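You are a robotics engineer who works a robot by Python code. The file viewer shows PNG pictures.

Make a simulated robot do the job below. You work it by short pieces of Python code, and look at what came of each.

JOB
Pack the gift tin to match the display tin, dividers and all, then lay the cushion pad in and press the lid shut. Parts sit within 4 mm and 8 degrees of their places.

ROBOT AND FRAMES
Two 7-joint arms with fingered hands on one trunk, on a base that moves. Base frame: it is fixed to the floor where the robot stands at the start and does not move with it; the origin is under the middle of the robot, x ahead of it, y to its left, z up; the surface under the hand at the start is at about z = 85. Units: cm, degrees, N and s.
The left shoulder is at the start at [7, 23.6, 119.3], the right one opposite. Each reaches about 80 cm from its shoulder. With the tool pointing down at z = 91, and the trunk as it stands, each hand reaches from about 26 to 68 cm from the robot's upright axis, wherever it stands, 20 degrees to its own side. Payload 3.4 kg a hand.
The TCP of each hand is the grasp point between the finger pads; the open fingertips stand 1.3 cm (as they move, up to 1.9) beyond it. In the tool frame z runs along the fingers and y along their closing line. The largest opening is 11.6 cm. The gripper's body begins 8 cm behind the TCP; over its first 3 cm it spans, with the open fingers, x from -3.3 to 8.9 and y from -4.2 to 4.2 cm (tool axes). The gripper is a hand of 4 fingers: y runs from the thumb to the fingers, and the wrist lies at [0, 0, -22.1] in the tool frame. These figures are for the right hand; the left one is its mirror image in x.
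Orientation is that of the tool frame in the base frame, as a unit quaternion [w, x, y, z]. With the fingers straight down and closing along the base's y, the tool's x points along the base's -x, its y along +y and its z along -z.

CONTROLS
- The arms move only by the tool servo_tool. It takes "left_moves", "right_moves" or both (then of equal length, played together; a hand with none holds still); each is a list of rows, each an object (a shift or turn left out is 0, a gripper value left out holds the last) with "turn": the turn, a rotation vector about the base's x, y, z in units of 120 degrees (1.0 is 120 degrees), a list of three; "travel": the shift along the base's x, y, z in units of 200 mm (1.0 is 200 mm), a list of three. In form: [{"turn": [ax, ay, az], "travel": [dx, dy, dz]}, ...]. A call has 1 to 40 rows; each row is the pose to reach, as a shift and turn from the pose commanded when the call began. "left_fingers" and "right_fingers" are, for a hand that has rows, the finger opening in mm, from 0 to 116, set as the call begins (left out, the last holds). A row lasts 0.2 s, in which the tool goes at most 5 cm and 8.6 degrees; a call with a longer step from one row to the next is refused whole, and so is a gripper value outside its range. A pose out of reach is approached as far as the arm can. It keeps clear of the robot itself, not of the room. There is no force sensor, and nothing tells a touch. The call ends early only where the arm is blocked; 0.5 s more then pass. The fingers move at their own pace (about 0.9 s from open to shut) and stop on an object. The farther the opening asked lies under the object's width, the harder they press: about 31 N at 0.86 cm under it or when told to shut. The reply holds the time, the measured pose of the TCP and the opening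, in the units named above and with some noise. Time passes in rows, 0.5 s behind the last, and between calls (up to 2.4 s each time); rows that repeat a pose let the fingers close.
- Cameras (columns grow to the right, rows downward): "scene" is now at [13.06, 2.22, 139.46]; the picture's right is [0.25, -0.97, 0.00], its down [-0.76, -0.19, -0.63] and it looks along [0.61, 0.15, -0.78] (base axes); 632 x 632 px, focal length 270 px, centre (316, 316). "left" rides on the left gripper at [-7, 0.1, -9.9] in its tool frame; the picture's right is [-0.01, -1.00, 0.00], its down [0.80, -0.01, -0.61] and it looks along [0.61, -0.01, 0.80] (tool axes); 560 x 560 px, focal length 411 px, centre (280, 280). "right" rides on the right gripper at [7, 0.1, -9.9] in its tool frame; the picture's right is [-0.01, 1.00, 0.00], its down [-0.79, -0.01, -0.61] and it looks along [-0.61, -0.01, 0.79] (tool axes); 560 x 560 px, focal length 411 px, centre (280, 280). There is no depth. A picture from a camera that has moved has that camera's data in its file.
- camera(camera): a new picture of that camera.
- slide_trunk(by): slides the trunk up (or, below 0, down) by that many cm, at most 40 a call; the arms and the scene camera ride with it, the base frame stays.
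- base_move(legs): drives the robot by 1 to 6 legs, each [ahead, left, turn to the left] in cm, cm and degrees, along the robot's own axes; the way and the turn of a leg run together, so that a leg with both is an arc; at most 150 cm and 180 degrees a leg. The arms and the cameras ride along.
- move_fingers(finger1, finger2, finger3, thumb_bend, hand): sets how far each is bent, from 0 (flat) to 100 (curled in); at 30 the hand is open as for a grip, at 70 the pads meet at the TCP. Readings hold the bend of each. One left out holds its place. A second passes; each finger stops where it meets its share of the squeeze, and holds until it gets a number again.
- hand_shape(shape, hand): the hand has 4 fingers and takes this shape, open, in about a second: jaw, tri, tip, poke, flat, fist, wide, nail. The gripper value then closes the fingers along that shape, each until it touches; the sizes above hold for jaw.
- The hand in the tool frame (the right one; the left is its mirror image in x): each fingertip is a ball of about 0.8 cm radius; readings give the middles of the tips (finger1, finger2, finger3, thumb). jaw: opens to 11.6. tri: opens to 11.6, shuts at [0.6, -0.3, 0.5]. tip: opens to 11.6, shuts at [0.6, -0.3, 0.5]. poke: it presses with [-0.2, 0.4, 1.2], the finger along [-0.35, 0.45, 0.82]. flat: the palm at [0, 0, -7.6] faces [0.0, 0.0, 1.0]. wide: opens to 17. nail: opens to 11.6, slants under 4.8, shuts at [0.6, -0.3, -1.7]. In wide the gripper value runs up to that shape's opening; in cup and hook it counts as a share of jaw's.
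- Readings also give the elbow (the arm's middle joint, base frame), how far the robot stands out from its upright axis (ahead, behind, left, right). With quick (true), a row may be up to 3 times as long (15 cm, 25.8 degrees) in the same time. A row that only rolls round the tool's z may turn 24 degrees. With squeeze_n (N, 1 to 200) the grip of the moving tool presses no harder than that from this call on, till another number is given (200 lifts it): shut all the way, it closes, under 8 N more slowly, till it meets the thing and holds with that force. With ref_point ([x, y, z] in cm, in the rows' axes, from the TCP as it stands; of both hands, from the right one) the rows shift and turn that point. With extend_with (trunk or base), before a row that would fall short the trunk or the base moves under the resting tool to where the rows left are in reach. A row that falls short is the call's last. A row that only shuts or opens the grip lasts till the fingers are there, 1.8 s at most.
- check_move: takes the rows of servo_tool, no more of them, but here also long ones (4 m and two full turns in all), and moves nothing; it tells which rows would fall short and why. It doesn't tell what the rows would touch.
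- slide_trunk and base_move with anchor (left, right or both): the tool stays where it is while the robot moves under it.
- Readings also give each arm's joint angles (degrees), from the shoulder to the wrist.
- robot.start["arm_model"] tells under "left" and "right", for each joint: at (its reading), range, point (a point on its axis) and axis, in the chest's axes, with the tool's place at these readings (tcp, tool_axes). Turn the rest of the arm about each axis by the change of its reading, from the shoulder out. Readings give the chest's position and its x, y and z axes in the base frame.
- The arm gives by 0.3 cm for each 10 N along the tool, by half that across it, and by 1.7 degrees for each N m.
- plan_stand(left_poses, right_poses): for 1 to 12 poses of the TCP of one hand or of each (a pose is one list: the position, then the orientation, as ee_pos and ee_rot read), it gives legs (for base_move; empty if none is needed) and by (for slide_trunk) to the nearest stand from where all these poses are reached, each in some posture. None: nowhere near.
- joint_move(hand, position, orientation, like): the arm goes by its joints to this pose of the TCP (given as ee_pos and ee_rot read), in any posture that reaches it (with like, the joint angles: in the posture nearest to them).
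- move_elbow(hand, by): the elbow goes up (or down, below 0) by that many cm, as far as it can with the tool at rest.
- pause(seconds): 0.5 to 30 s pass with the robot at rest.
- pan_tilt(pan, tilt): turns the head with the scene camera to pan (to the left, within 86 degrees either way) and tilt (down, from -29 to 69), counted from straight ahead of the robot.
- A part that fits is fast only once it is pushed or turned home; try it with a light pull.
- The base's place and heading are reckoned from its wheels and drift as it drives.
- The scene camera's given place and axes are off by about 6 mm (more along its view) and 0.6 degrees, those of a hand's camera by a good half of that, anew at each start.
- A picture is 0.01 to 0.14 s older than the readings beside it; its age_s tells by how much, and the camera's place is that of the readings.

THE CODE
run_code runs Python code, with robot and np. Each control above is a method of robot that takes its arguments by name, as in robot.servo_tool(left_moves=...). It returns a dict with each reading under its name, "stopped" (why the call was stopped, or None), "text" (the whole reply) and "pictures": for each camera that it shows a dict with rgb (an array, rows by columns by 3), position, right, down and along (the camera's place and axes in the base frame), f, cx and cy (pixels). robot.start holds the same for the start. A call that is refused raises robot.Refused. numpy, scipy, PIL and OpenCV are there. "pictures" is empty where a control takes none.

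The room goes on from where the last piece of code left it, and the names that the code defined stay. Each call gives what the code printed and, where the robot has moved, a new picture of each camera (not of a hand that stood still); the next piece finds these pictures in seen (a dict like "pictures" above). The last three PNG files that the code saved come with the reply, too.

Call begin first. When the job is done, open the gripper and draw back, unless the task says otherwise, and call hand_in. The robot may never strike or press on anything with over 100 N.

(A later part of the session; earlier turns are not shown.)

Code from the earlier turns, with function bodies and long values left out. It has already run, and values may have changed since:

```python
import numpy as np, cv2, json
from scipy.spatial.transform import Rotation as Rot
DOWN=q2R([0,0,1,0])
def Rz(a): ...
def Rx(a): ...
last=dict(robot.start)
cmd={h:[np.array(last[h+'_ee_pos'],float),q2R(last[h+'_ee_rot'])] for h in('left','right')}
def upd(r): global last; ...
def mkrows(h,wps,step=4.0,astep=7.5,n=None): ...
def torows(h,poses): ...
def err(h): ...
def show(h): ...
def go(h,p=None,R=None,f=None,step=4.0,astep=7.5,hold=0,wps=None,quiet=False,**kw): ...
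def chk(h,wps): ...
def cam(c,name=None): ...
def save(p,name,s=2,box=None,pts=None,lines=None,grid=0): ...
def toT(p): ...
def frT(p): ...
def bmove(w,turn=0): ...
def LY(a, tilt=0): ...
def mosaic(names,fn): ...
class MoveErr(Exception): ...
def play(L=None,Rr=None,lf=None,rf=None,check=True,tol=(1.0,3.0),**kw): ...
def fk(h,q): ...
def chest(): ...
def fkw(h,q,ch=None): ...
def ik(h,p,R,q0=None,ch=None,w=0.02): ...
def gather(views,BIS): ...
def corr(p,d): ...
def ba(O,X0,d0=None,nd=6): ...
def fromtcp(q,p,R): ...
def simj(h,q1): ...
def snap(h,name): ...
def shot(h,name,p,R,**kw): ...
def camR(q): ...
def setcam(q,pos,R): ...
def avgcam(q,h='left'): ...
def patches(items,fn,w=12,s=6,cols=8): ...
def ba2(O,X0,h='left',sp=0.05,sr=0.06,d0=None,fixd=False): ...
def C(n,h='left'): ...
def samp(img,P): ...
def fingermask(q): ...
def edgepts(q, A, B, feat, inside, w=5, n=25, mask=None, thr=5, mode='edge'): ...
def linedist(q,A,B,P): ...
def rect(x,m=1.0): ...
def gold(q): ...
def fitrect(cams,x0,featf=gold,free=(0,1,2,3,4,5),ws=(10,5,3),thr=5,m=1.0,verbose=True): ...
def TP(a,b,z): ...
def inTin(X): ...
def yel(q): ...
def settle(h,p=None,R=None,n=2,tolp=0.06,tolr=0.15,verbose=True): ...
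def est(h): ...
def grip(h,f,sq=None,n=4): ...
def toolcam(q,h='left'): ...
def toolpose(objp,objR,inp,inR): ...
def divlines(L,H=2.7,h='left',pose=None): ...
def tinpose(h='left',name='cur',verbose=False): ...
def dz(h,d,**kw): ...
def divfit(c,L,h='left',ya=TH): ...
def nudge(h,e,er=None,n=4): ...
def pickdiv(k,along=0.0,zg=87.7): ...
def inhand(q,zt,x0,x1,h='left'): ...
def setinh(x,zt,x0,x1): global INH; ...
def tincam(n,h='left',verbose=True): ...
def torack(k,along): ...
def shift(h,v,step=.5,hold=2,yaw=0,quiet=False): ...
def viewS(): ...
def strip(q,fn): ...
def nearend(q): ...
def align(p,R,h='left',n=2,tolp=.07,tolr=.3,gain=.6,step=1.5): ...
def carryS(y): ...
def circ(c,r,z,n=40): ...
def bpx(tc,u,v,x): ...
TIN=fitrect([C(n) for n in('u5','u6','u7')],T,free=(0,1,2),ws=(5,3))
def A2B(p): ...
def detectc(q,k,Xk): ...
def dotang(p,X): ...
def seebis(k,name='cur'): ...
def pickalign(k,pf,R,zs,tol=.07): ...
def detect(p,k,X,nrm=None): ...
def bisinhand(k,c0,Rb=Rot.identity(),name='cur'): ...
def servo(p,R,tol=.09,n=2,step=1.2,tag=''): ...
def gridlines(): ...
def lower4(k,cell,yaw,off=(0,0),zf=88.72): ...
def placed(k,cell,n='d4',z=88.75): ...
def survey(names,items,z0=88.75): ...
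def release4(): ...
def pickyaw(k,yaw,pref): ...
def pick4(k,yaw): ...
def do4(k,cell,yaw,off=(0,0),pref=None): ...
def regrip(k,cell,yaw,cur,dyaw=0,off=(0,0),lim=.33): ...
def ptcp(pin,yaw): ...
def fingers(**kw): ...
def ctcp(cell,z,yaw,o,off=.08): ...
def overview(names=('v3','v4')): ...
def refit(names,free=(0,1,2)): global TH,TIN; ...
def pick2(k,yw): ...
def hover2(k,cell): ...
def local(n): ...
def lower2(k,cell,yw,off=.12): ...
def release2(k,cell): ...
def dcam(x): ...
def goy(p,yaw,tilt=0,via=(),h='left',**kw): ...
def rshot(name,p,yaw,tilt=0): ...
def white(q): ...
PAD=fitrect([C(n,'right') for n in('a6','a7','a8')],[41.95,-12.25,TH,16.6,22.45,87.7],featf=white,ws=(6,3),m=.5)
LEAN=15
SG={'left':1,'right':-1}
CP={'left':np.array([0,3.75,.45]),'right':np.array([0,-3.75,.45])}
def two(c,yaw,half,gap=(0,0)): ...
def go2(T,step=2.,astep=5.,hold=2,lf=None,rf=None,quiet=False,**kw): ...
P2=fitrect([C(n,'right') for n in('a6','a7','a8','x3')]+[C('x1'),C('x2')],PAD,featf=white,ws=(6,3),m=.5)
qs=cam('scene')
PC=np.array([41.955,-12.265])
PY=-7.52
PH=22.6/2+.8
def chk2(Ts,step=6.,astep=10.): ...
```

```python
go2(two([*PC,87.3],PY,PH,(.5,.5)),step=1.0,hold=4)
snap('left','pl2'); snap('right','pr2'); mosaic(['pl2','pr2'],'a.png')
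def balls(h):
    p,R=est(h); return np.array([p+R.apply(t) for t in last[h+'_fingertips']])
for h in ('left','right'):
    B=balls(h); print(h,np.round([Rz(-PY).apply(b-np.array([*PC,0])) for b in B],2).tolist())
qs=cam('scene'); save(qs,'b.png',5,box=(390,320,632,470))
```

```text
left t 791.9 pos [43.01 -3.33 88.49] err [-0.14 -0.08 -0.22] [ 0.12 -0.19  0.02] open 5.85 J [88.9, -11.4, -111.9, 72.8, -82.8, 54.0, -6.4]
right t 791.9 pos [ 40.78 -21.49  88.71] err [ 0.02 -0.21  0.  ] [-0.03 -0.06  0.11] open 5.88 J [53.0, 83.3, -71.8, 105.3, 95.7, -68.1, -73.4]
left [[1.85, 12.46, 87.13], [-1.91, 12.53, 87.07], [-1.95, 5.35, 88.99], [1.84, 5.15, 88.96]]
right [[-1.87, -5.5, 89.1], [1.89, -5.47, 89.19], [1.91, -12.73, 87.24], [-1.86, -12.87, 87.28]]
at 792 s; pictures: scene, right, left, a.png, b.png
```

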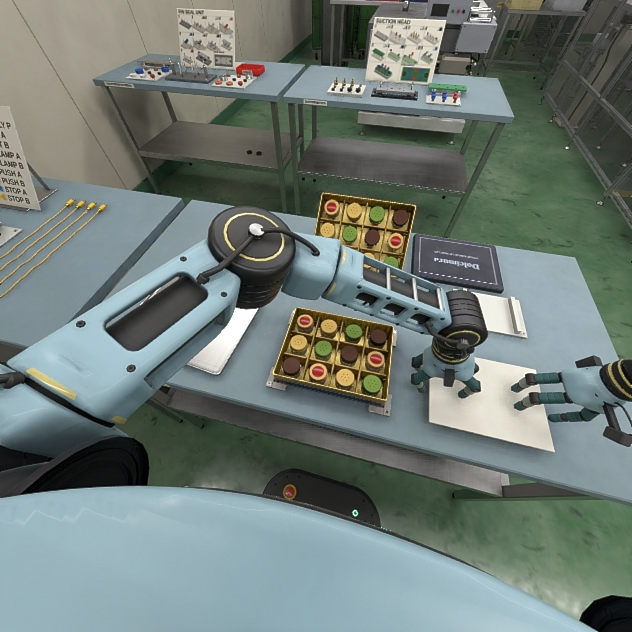

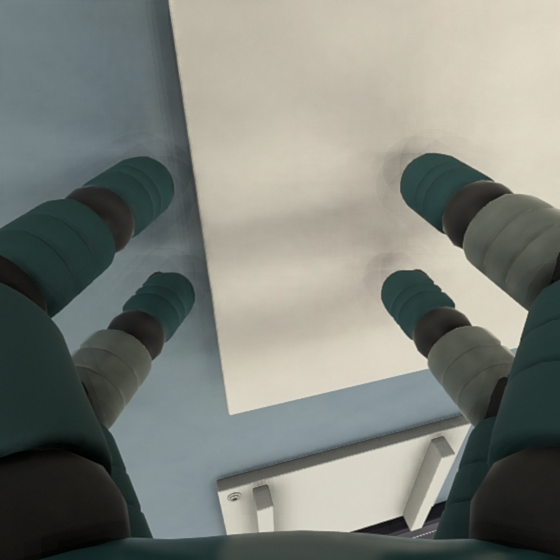

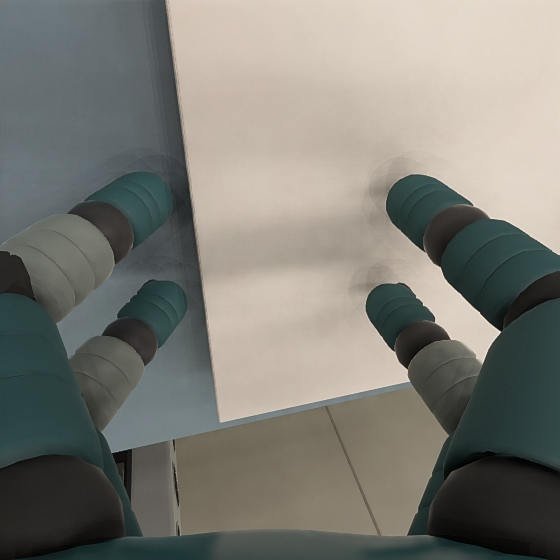

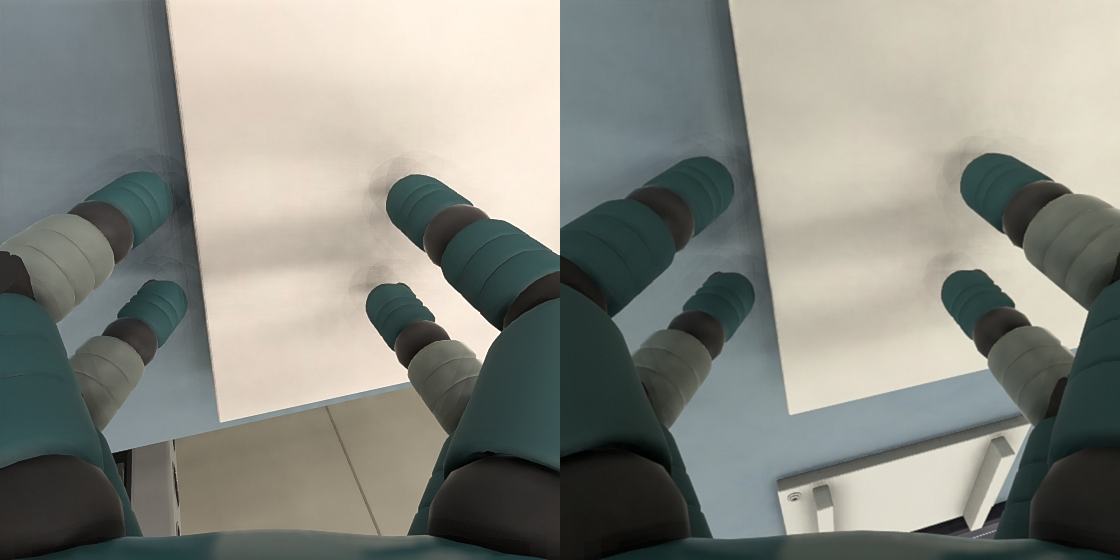

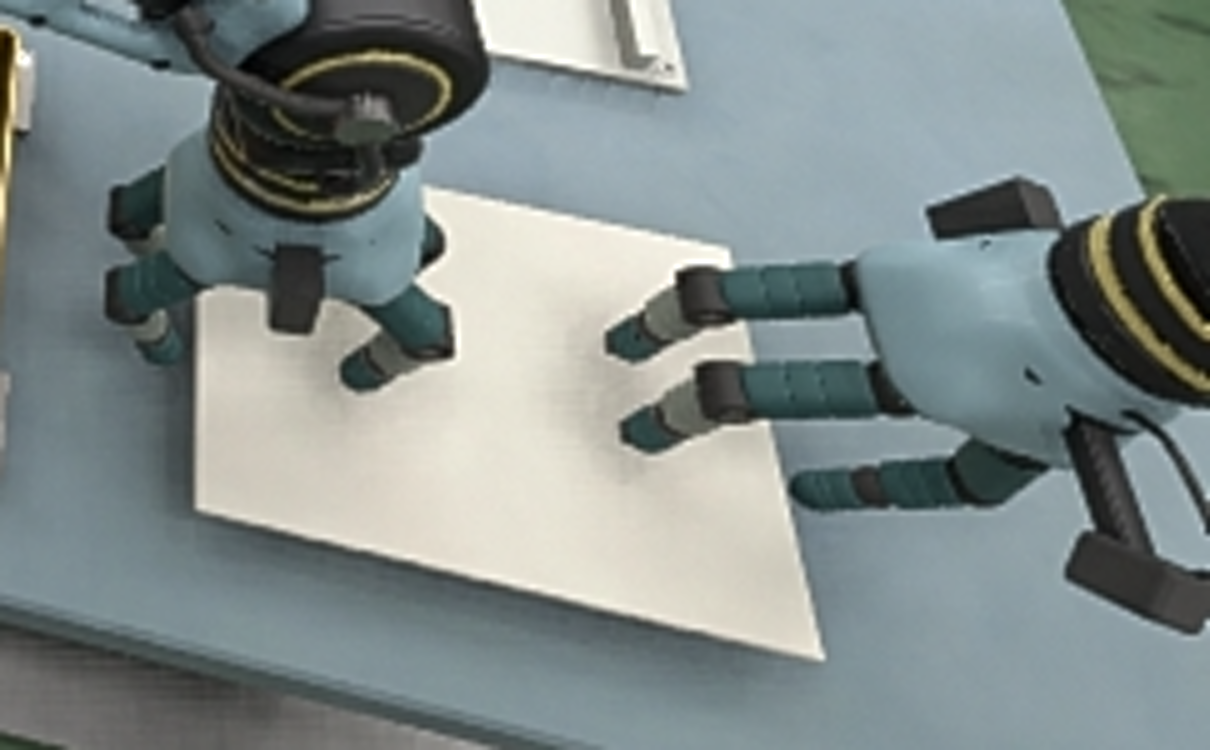

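```python
def twoz(c,yaw,half,gap,dzs=(0,0),dxs=(0,0)):
    T=two(c,yaw,half,gap)
    return {h:(T[h][0]+np.array([0,0,d])+Rz(yaw).apply([x,0,0]),T[h][1]) for h,d,x in zip(('left','right'),dzs,dxs)}
go2(twoz([*PC,87.4],PY,PH,(.1,0.0),(.12,0)),step=0.2,hold=3)
snap('left','pl3'); snap('right','pr3')
for h in ('left','right'):
    B=balls(h); print(h,np.round([Rz(-PY).apply(b-np.array([*PC,0])) for b in B],2).tolist(),last[h+'_bend'])
go2(twoz([*PC,87.4],PY,PH,(-.2,-0.3),(.12,0)),step=0.1,hold=3)
snap('left','pl4'); snap('right','pr4'); mosaic(['pl3','pr3','pl4','pr4'],'a.png')
for h in ('left','right'):
    B=balls(h); print(h,np.round([Rz(-PY).apply(b-np.array([*PC,0])) for b in B],2).tolist(),last[h+'_bend'])
```

```text
left t 793.2 pos [42.99 -3.63 88.7 ] err [-0.1   0.02 -0.23] [ 0.13 -0.07  0.01] open 5.85 J [88.9, -12.1, -111.6, 72.0, -82.6, 54.5, -6.5]
right t 793.2 pos [ 40.99 -20.77  88.88] err [0.16 0.02 0.07] [-0.03 -0.06  0.11] open 5.88 J [53.1, 83.1, -71.7, 106.1, 95.3, -68.3, -72.3]
left [[1.69, 12.17, 87.36], [-2.07, 12.23, 87.31], [-2.1, 5.05, 89.23], [1.69, 4.85, 89.19]] [50.0, 50.0, 50.0, 50.0]
right [[-1.81, -4.8, 89.27], [1.95, -4.77, 89.35], [1.97, -12.03, 87.4], [-1.8, -12.17, 87.44]] [50.0, 50.0, 50.0, 50.0]
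left t 795.0 pos [42.81 -3.96 89.01] err [-0.24 -0.02  0.08] [ 0.25 -0.19  0.03] open 5.98 J [88.8, -12.8, -111.4, 71.1, -82.4, 54.8, -6.7]
right t 795.0 pos [ 40.86 -20.6   88.99] err [-0.01 -0.11  0.18] [-0.14 -0.06  0.11] open 6.0 J [53.1, 83.0, -71.6, 106.6, 95.0, -68.3, -71.7]
left [[1.64, 12.02, 87.39], [-2.16, 12.02, 87.41], [-2.16, 4.74, 89.41], [1.63, 4.54, 89.38]] [49.0, 49.0, 50.0, 50.0]
right [[-1.88, -4.67, 89.31], [1.88, -4.64, 89.4], [1.9, -11.97, 87.52], [-1.88, -12.04, 87.5]] [50.0, 50.0, 49.0, 49.0]
at 795 s; pictures: scene, right, left, a.png
```

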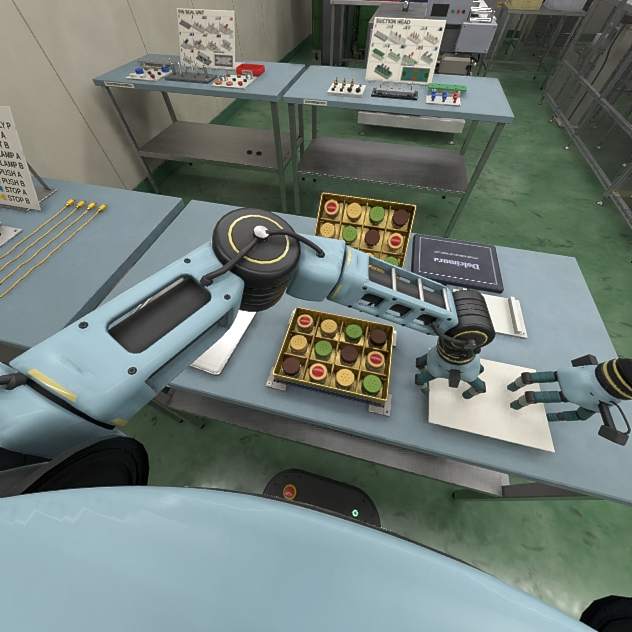

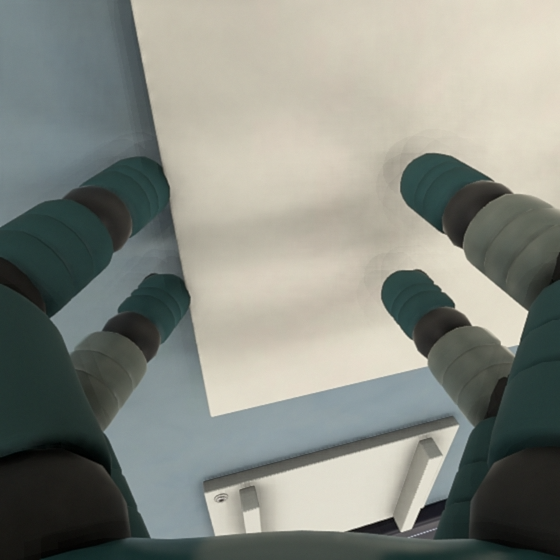

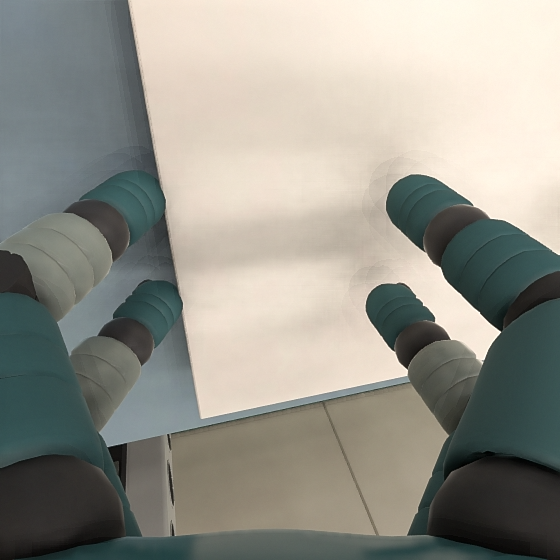

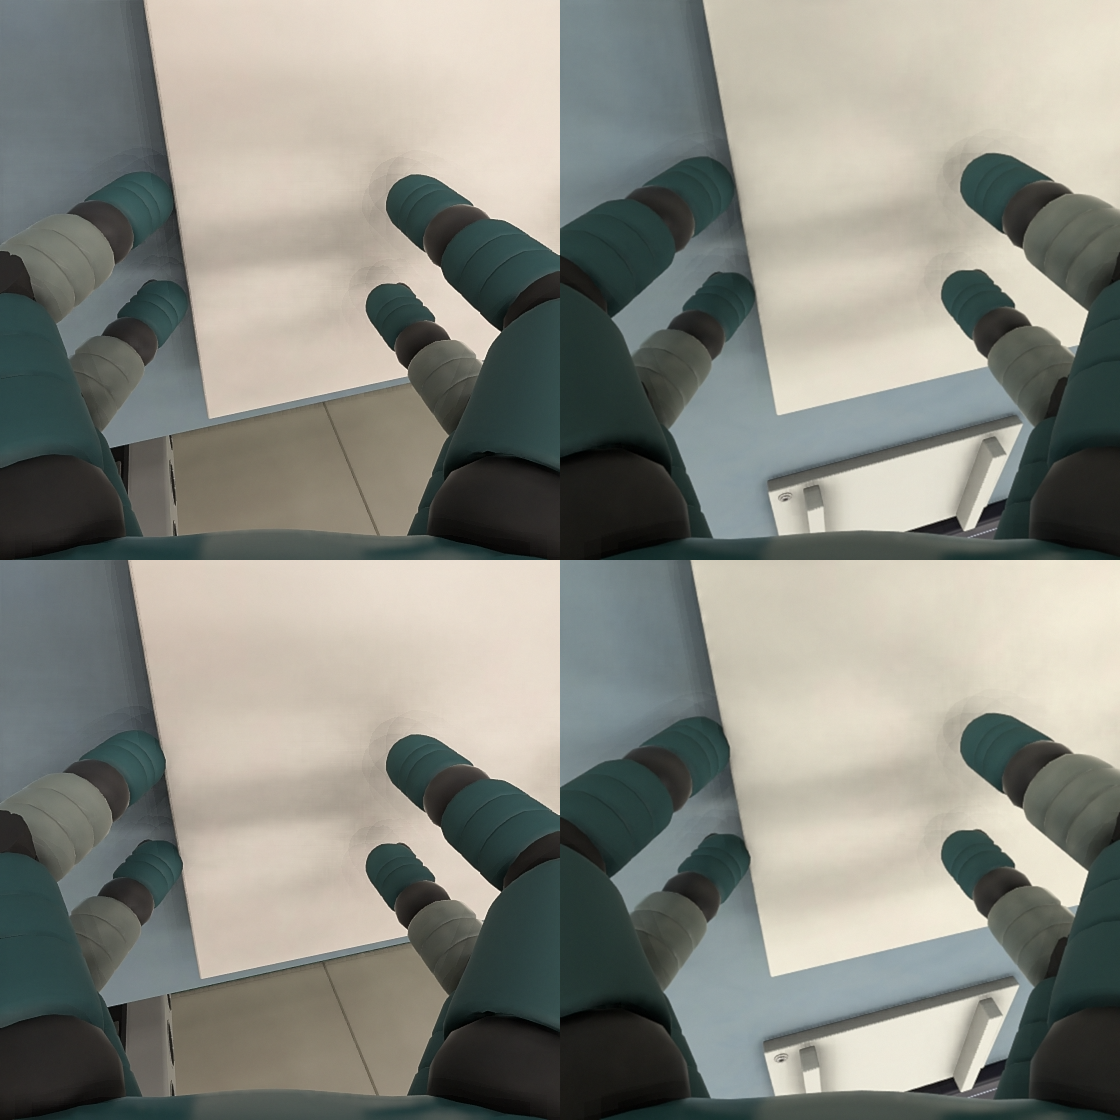

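```python
G=(-.35,-.45)
go2(twoz([*PC,87.35],PY,PH,G,(.08,0)),step=0.1,hold=2)
print(last['left_fingertips'],last['right_fingertips'])
go2(twoz([*PC,89.0],PY,PH,G,(.08,0)),step=0.3,hold=3)
snap('left','pl5'); snap('right','pr5'); mosaic(['pl4','pr4','pl5','pr5'],'a.png')
for h in ('left','right'):
    B=balls(h); print(h,np.round([Rz(-PY).apply(b-np.array([*PC,0])) for b in B],2).tolist(),last[h+'_bend'])
qs=cam('scene'); save(qs,'b.png',5,box=(390,320,632,470))
```

```text
left t 796.4 pos [43.04 -4.   88.79] err [ 0.01  0.09 -0.05] [ 0.37 -0.09  0.01] open 5.96 J [88.6, -13.1, -111.5, 70.5, -82.3, 55.0, -6.9]
right t 796.4 pos [ 40.84 -20.6   88.81] err [-0.05 -0.26  0.05] [-0.28 -0.27  0.08] open 5.97 J [53.1, 82.9, -71.6, 106.5, 94.7, -68.2, -71.5]
[[-1.95, 3.82, 0.36], [1.89, 3.78, 0.42], [1.93, -3.68, 0.46], [-1.86, -3.87, 0.55]] [[1.86, 3.76, 0.57], [-1.9, 3.8, 0.5], [-1.87, -3.77, 0.53], [1.9, -3.73, 0.42]]
left t 798.5 pos [43.03 -3.93 90.41] err [-0.    0.16 -0.08] [ 0.27  0.03 -0.  ] open 5.89 J [90.5, -12.1, -110.1, 72.3, -81.6, 56.2, -6.5]
right t 798.5 pos [ 40.95 -20.73  90.37] err [ 0.06 -0.39 -0.04] [-0.28 -0.18  0.21] open 5.86 J [54.2, 83.9, -70.3, 107.7, 95.7, -70.4, -71.1]
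left [[1.93, 11.96, 88.95], [-1.96, 11.94, 88.94], [-1.98, 4.81, 90.85], [1.81, 4.61, 90.81]] [50.0, 50.0, 50.0, 50.0]
right [[-1.79, -4.74, 90.77], [1.97, -4.71, 90.86], [1.97, -12.0, 88.86], [-1.77, -11.88, 88.9]] [50.0, 50.0, 50.0, 50.0]
at 799 s; pictures: scene, right, left, a.png, b.png
```

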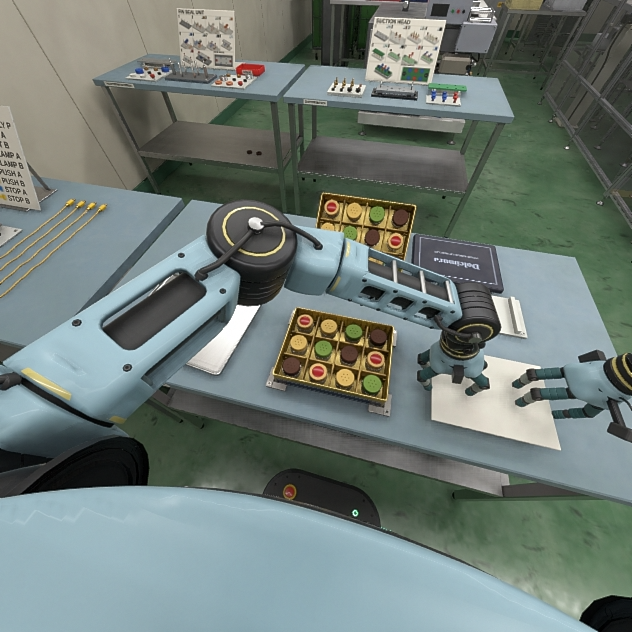

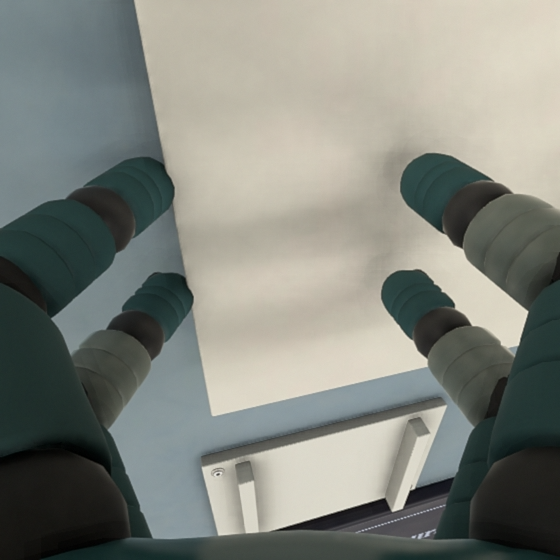

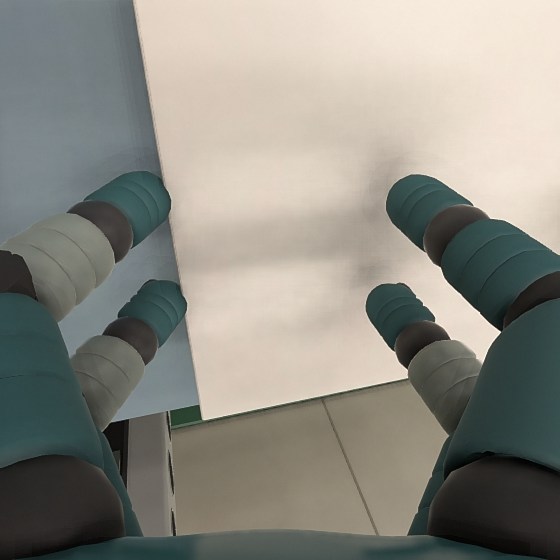

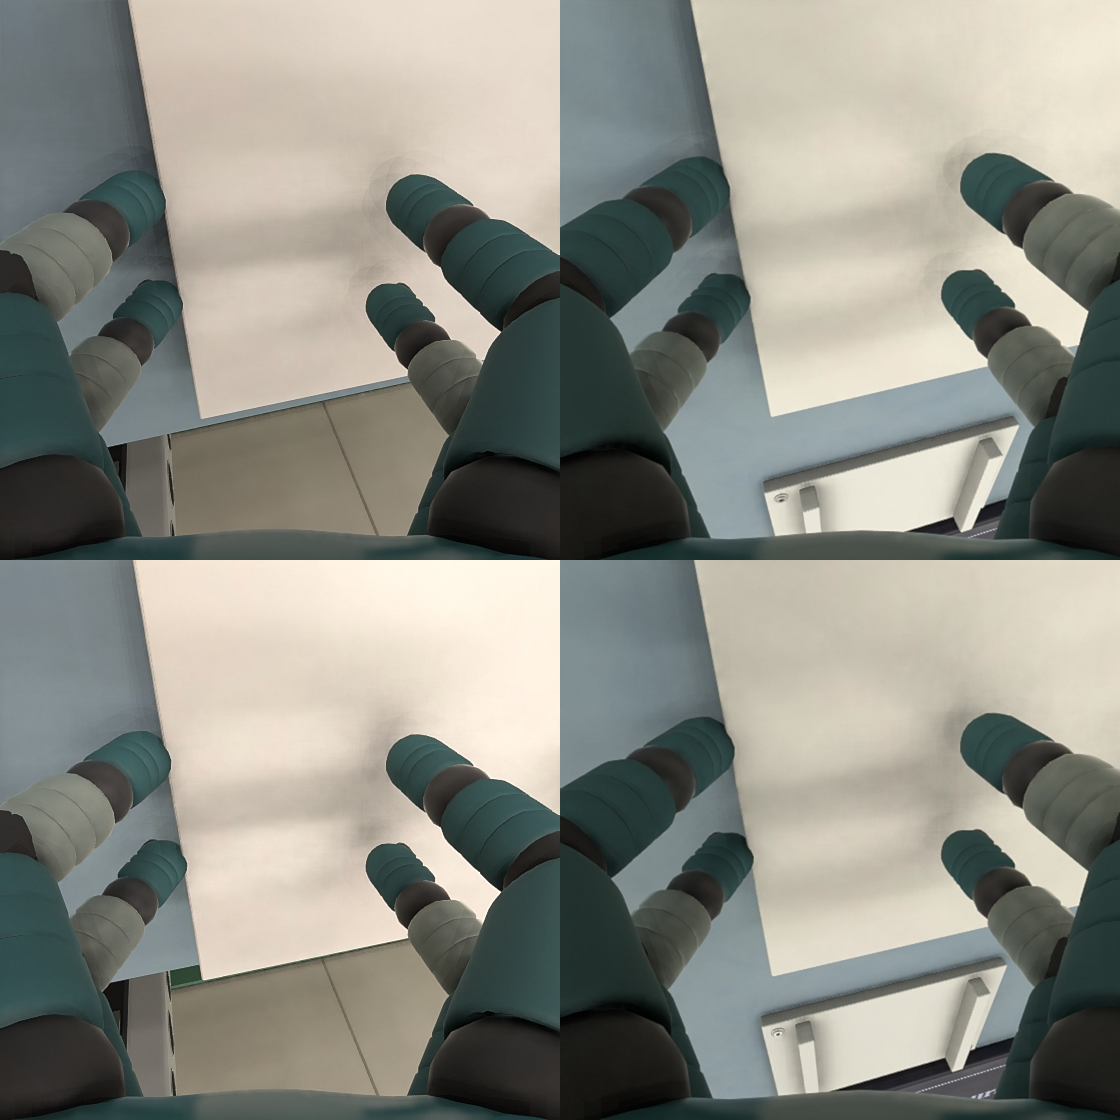

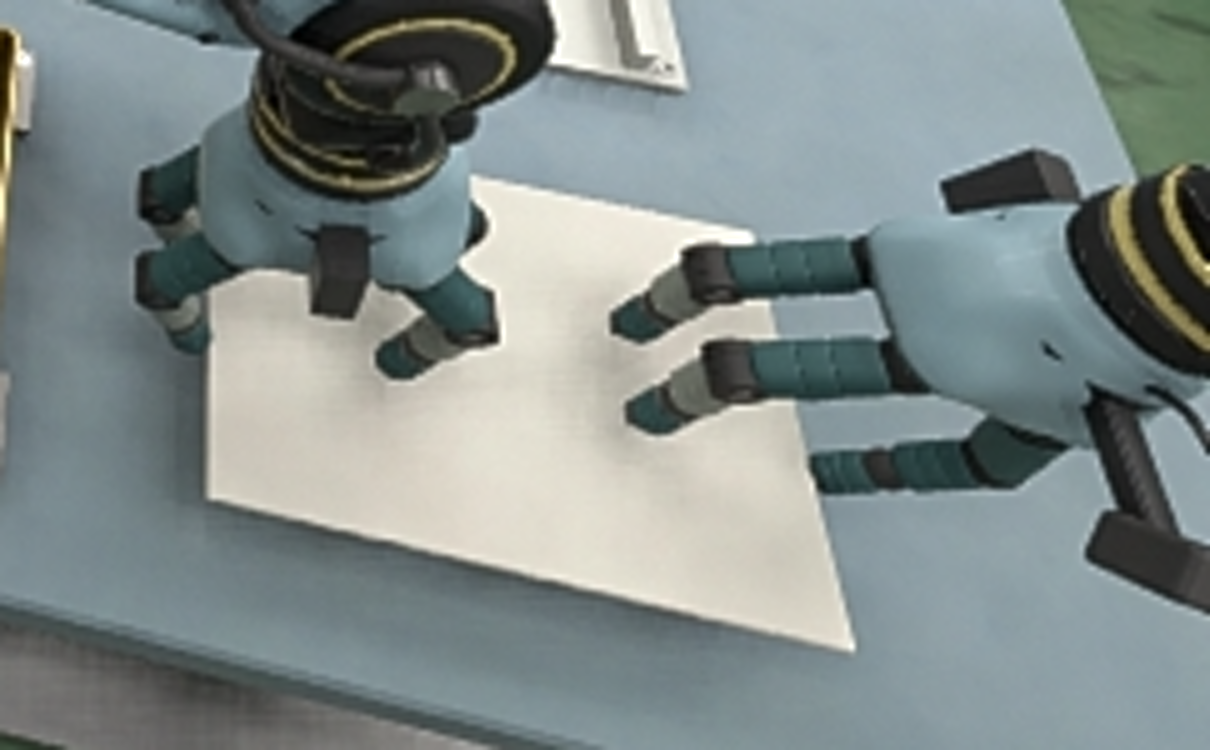

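```python
go2(twoz([*PC,92.5],PY,PH,G,(.08,0)),step=0.6,hold=1,quiet=True)
mid=(PC+TIN[:2])/2
def smooth2(T,n,hold=2,**kw):
    s=np.linspace(0,1,n+1)[1:]; s=3*s**2-2*s**3
    rows={}
    for h in T:
        p0,R0=cmd[h]; p1,R1=T[h]; rv=(R1*R0.inv()).as_rotvec()
        rows[h]=[(p0+(p1-p0)*a,Rot.from_rotvec(rv*a)*R0) for a in s]; rows[h]+=[rows[h][-1]]*hold
    r=play(L=rows['left'],Rr=rows['right'],**kw); show('left'); show('right'); return r
smooth2(twoz([TIN[0],TIN[1],92.5],TIN[2],PH,G,(.08,0)),36,hold=3)
snap('left','pl6'); snap('right','pr6'); mosaic(['pl6','pr6'],'a.png')
for h in ('left','right'):
    B=balls(h); print(h,np.round([inTin(b) for b in B],2).tolist(),last[h+'_bend'])
```

```text
left t 808.3 pos [49.1  27.47 94.  ] err [-0.03  0.16  0.01] [ 0.27  0.03 -0.29] open 5.9 J [103.7, 51.1, -118.1, 117.7, -83.3, 57.5, -27.5]
right t 808.3 pos [47.15 10.84 93.93] err [ 0.08 -0.21  0.02] [-0.5  -0.16 -0.08] open 5.93 J [65.4, 34.9, -75.2, 109.8, 75.9, -82.9, -20.1]
left [[1.86, 11.94, 92.63], [-1.95, 11.95, 92.57], [-1.99, 4.82, 94.48], [1.8, 4.6, 94.44]] [50.0, 50.0, 50.0, 50.0]
right [[-1.8, -4.57, 94.31], [1.96, -4.56, 94.4], [1.87, -11.93, 92.47], [-1.87, -11.89, 92.42]] [50.0, 50.0, 50.0, 50.0]
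at 808 s; pictures: scene, right, left, a.png
```

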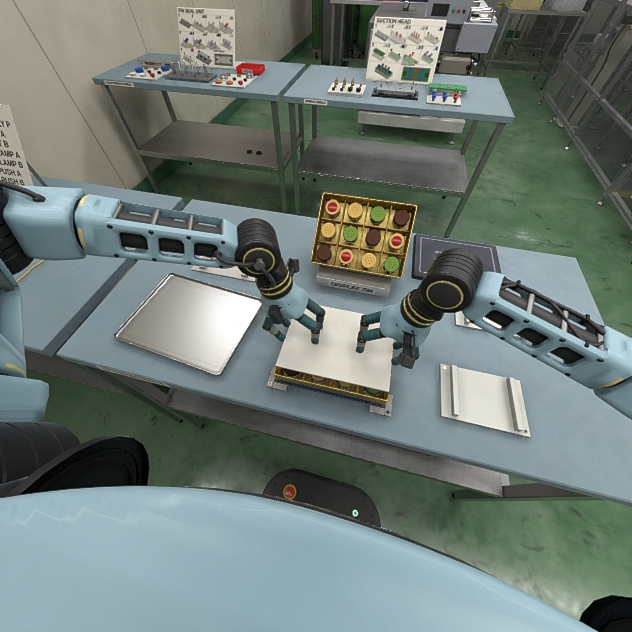

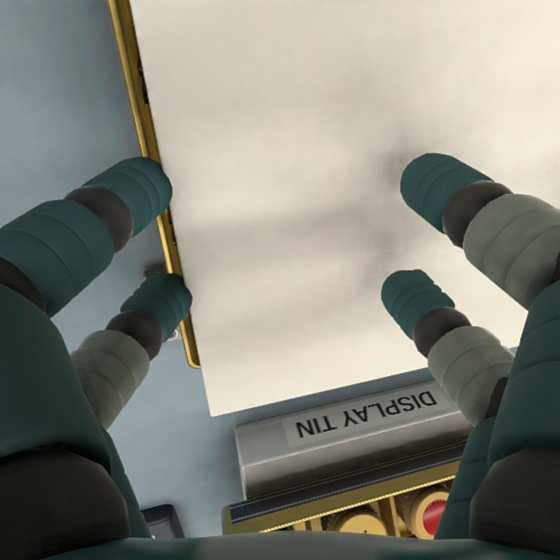

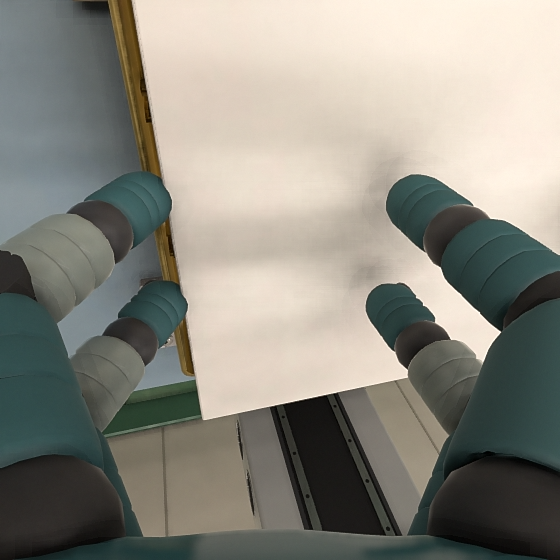

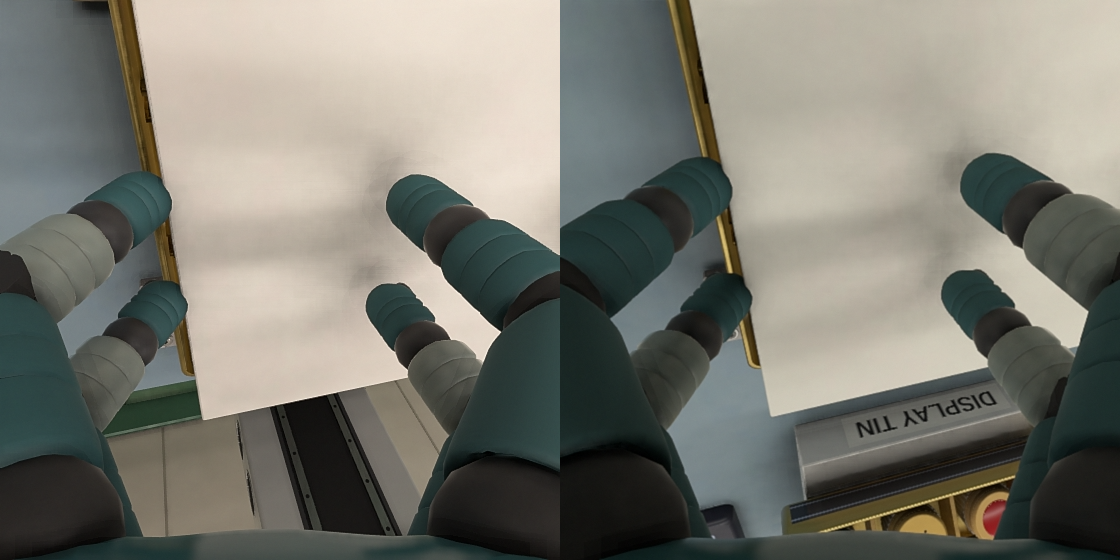

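```python
go2(twoz([TIN[0],TIN[1],90.6],TIN[2],PH,G,(.0,0.05)),step=0.5,hold=4)
snap('left','pl7'); snap('right','pr7')
for h in ('left','right'):
    B=balls(h); print(h,np.round([inTin(b) for b in B],2).tolist(),last[h+'_bend'])
cl,cr=C('pl7','left'),C('pr7','right')
zp=90.8
def rl(x): 
    r=rect(x,0); return [(a,b) for a,b,_ in r]
PD=np.array([TIN[0],TIN[1],TIN[2],16.78,22.6,zp])
save(cl,'a.png',2,lines=rl(TIN)+rl(PD)); save(cr,'b.png',2,lines=rl(TIN)+rl(PD))
qs=cam('scene'); save(qs,'c.png',6,box=(245,290,425,425))
```

```text
left t 810.3 pos [49.14 27.5  92.1 ] err [0.01 0.19 0.09] [ 0.27  0.03 -0.29] open 5.9 J [101.4, 50.4, -119.0, 116.7, -85.5, 55.4, -27.3]
right t 810.3 pos [47.15 10.95 92.18] err [ 0.08 -0.1   0.12] [-0.39 -0.17 -0.08] open 5.93 J [63.7, 34.8, -76.4, 108.8, 73.9, -81.0, -20.8]
left [[1.86, 12.13, 90.57], [-1.89, 12.0, 90.58], [-1.98, 4.84, 92.52], [1.81, 4.62, 92.48]] [50.0, 50.0, 50.0, 50.0]
right [[-1.77, -4.47, 92.53], [1.99, -4.46, 92.62], [1.89, -11.83, 90.69], [-1.85, -11.79, 90.64]] [50.0, 50.0, 49.0, 50.0]
at 810 s; pictures: scene, right, left, a.png, b.png, c.png
```

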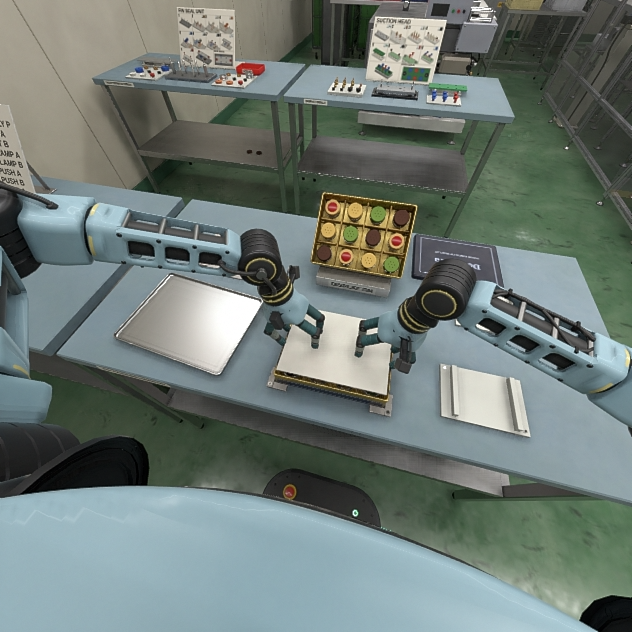

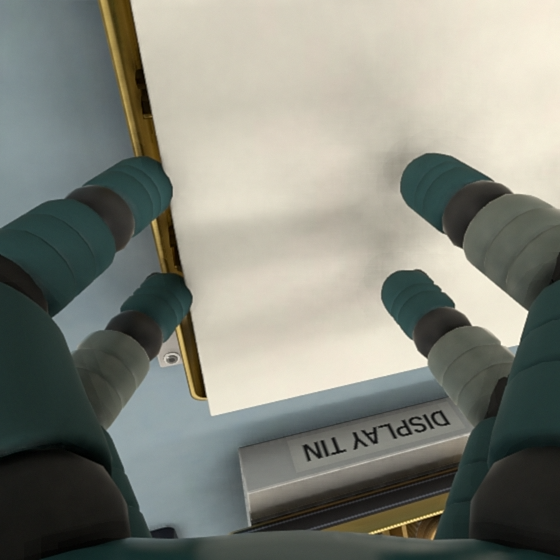

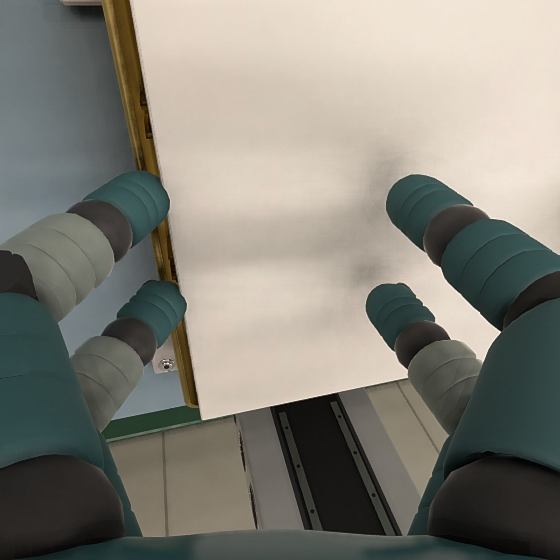

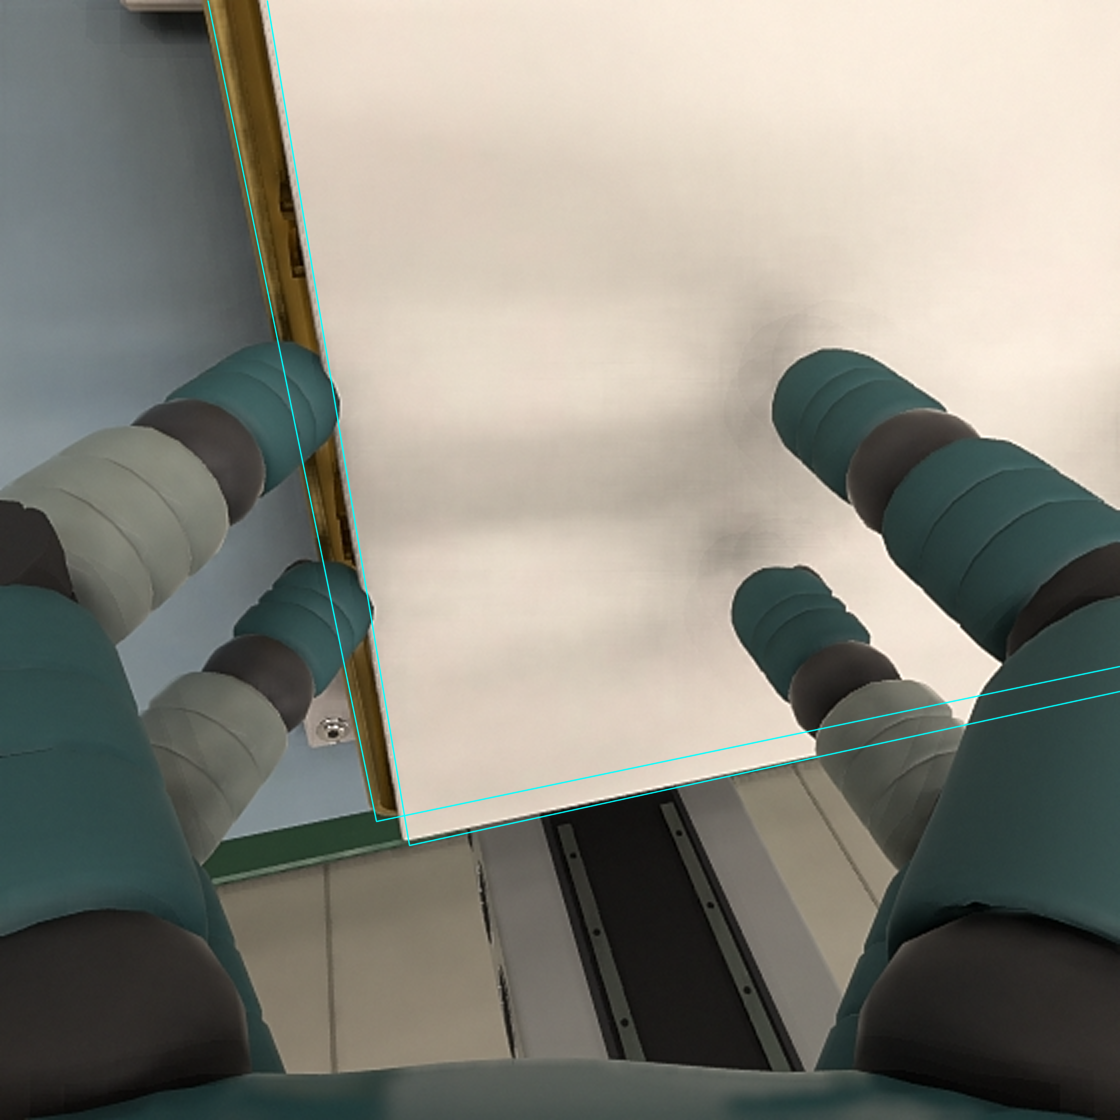

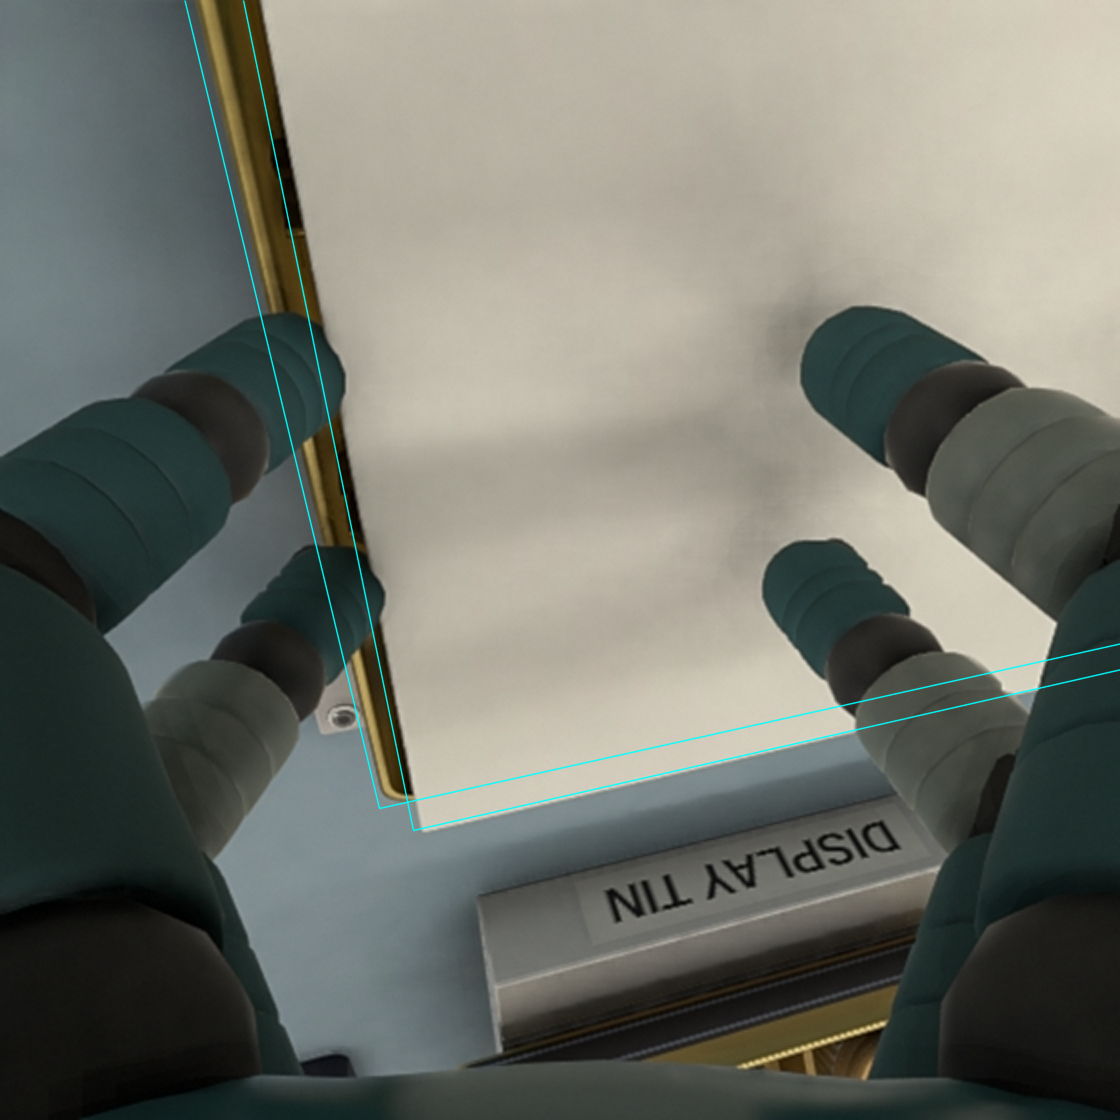

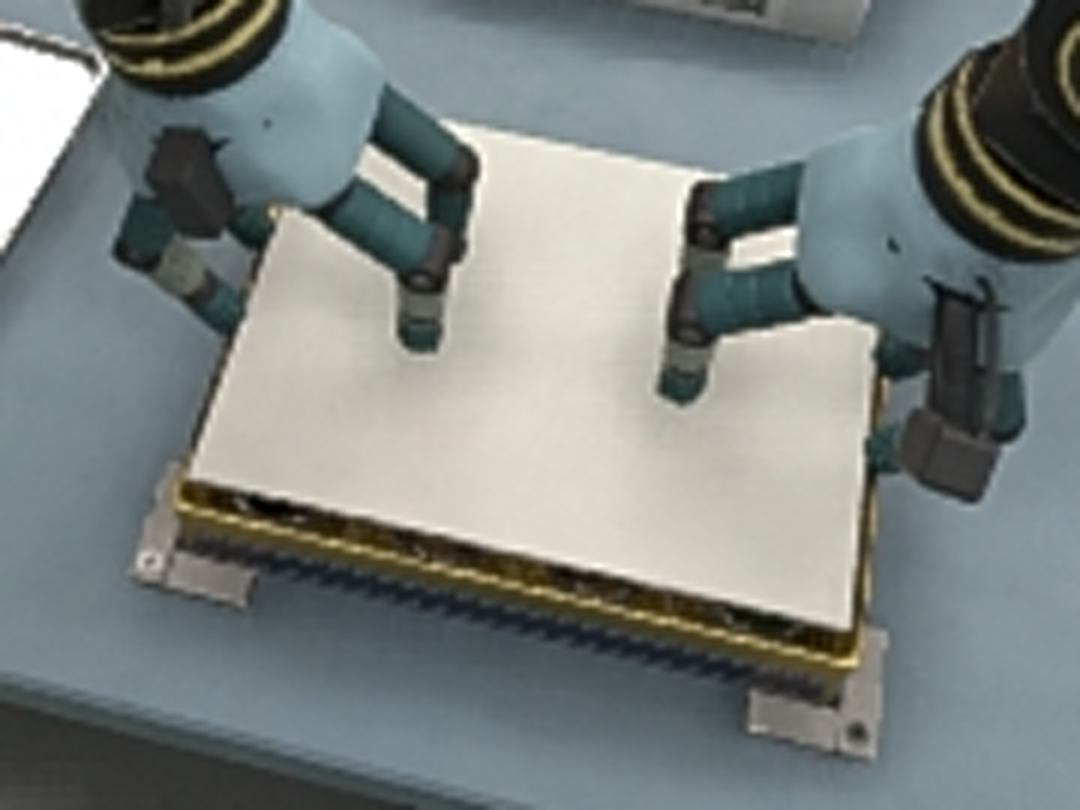

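```python
c=TP(-0.12,-0.05,90.42)
go2(twoz(c,TIN[2],PH,(-.25,-.33),(.0,0.0)),step=0.1,hold=4)
snap('left','pl8'); snap('right','pr8')
for h in ('left','right'):
    B=balls(h); print(h,np.round([inTin(b) for b in B],2).tolist(),last[h+'_bend'])
cl,cr=C('pl8','left'),C('pr8','right')
PD=np.array([TIN[0],TIN[1],TIN[2],16.78,22.6,90.65])
save(cl,'a.png',2,lines=rl(TIN)+rl(PD)); save(cr,'b.png',2,lines=rl(TIN)+rl(PD))
```

```text
left t 812.3 pos [49.05 27.56 91.78] err [ 0.03  0.18 -0.05] [ 0.26 -0.09 -0.39] open 5.88 J [101.1, 50.4, -119.2, 116.8, -86.1, 55.1, -27.2]
right t 812.3 pos [47.   10.79 91.85] err [ 0.07 -0.11  0.02] [-0.39 -0.17 -0.08] open 5.85 J [63.3, 35.1, -76.6, 109.0, 73.6, -80.6, -20.9]
left [[1.81, 12.0, 90.33], [-2.03, 11.97, 90.33], [-2.08, 4.89, 92.27], [1.71, 4.66, 92.23]] [50.0, 50.0, 50.0, 50.0]
right [[-1.9, -4.59, 92.25], [1.86, -4.58, 92.34], [1.89, -11.9, 90.48], [-1.95, -11.83, 90.58]] [50.0, 50.0, 50.0, 50.0]
at 812 s; pictures: scene, right, a.png, b.png
```

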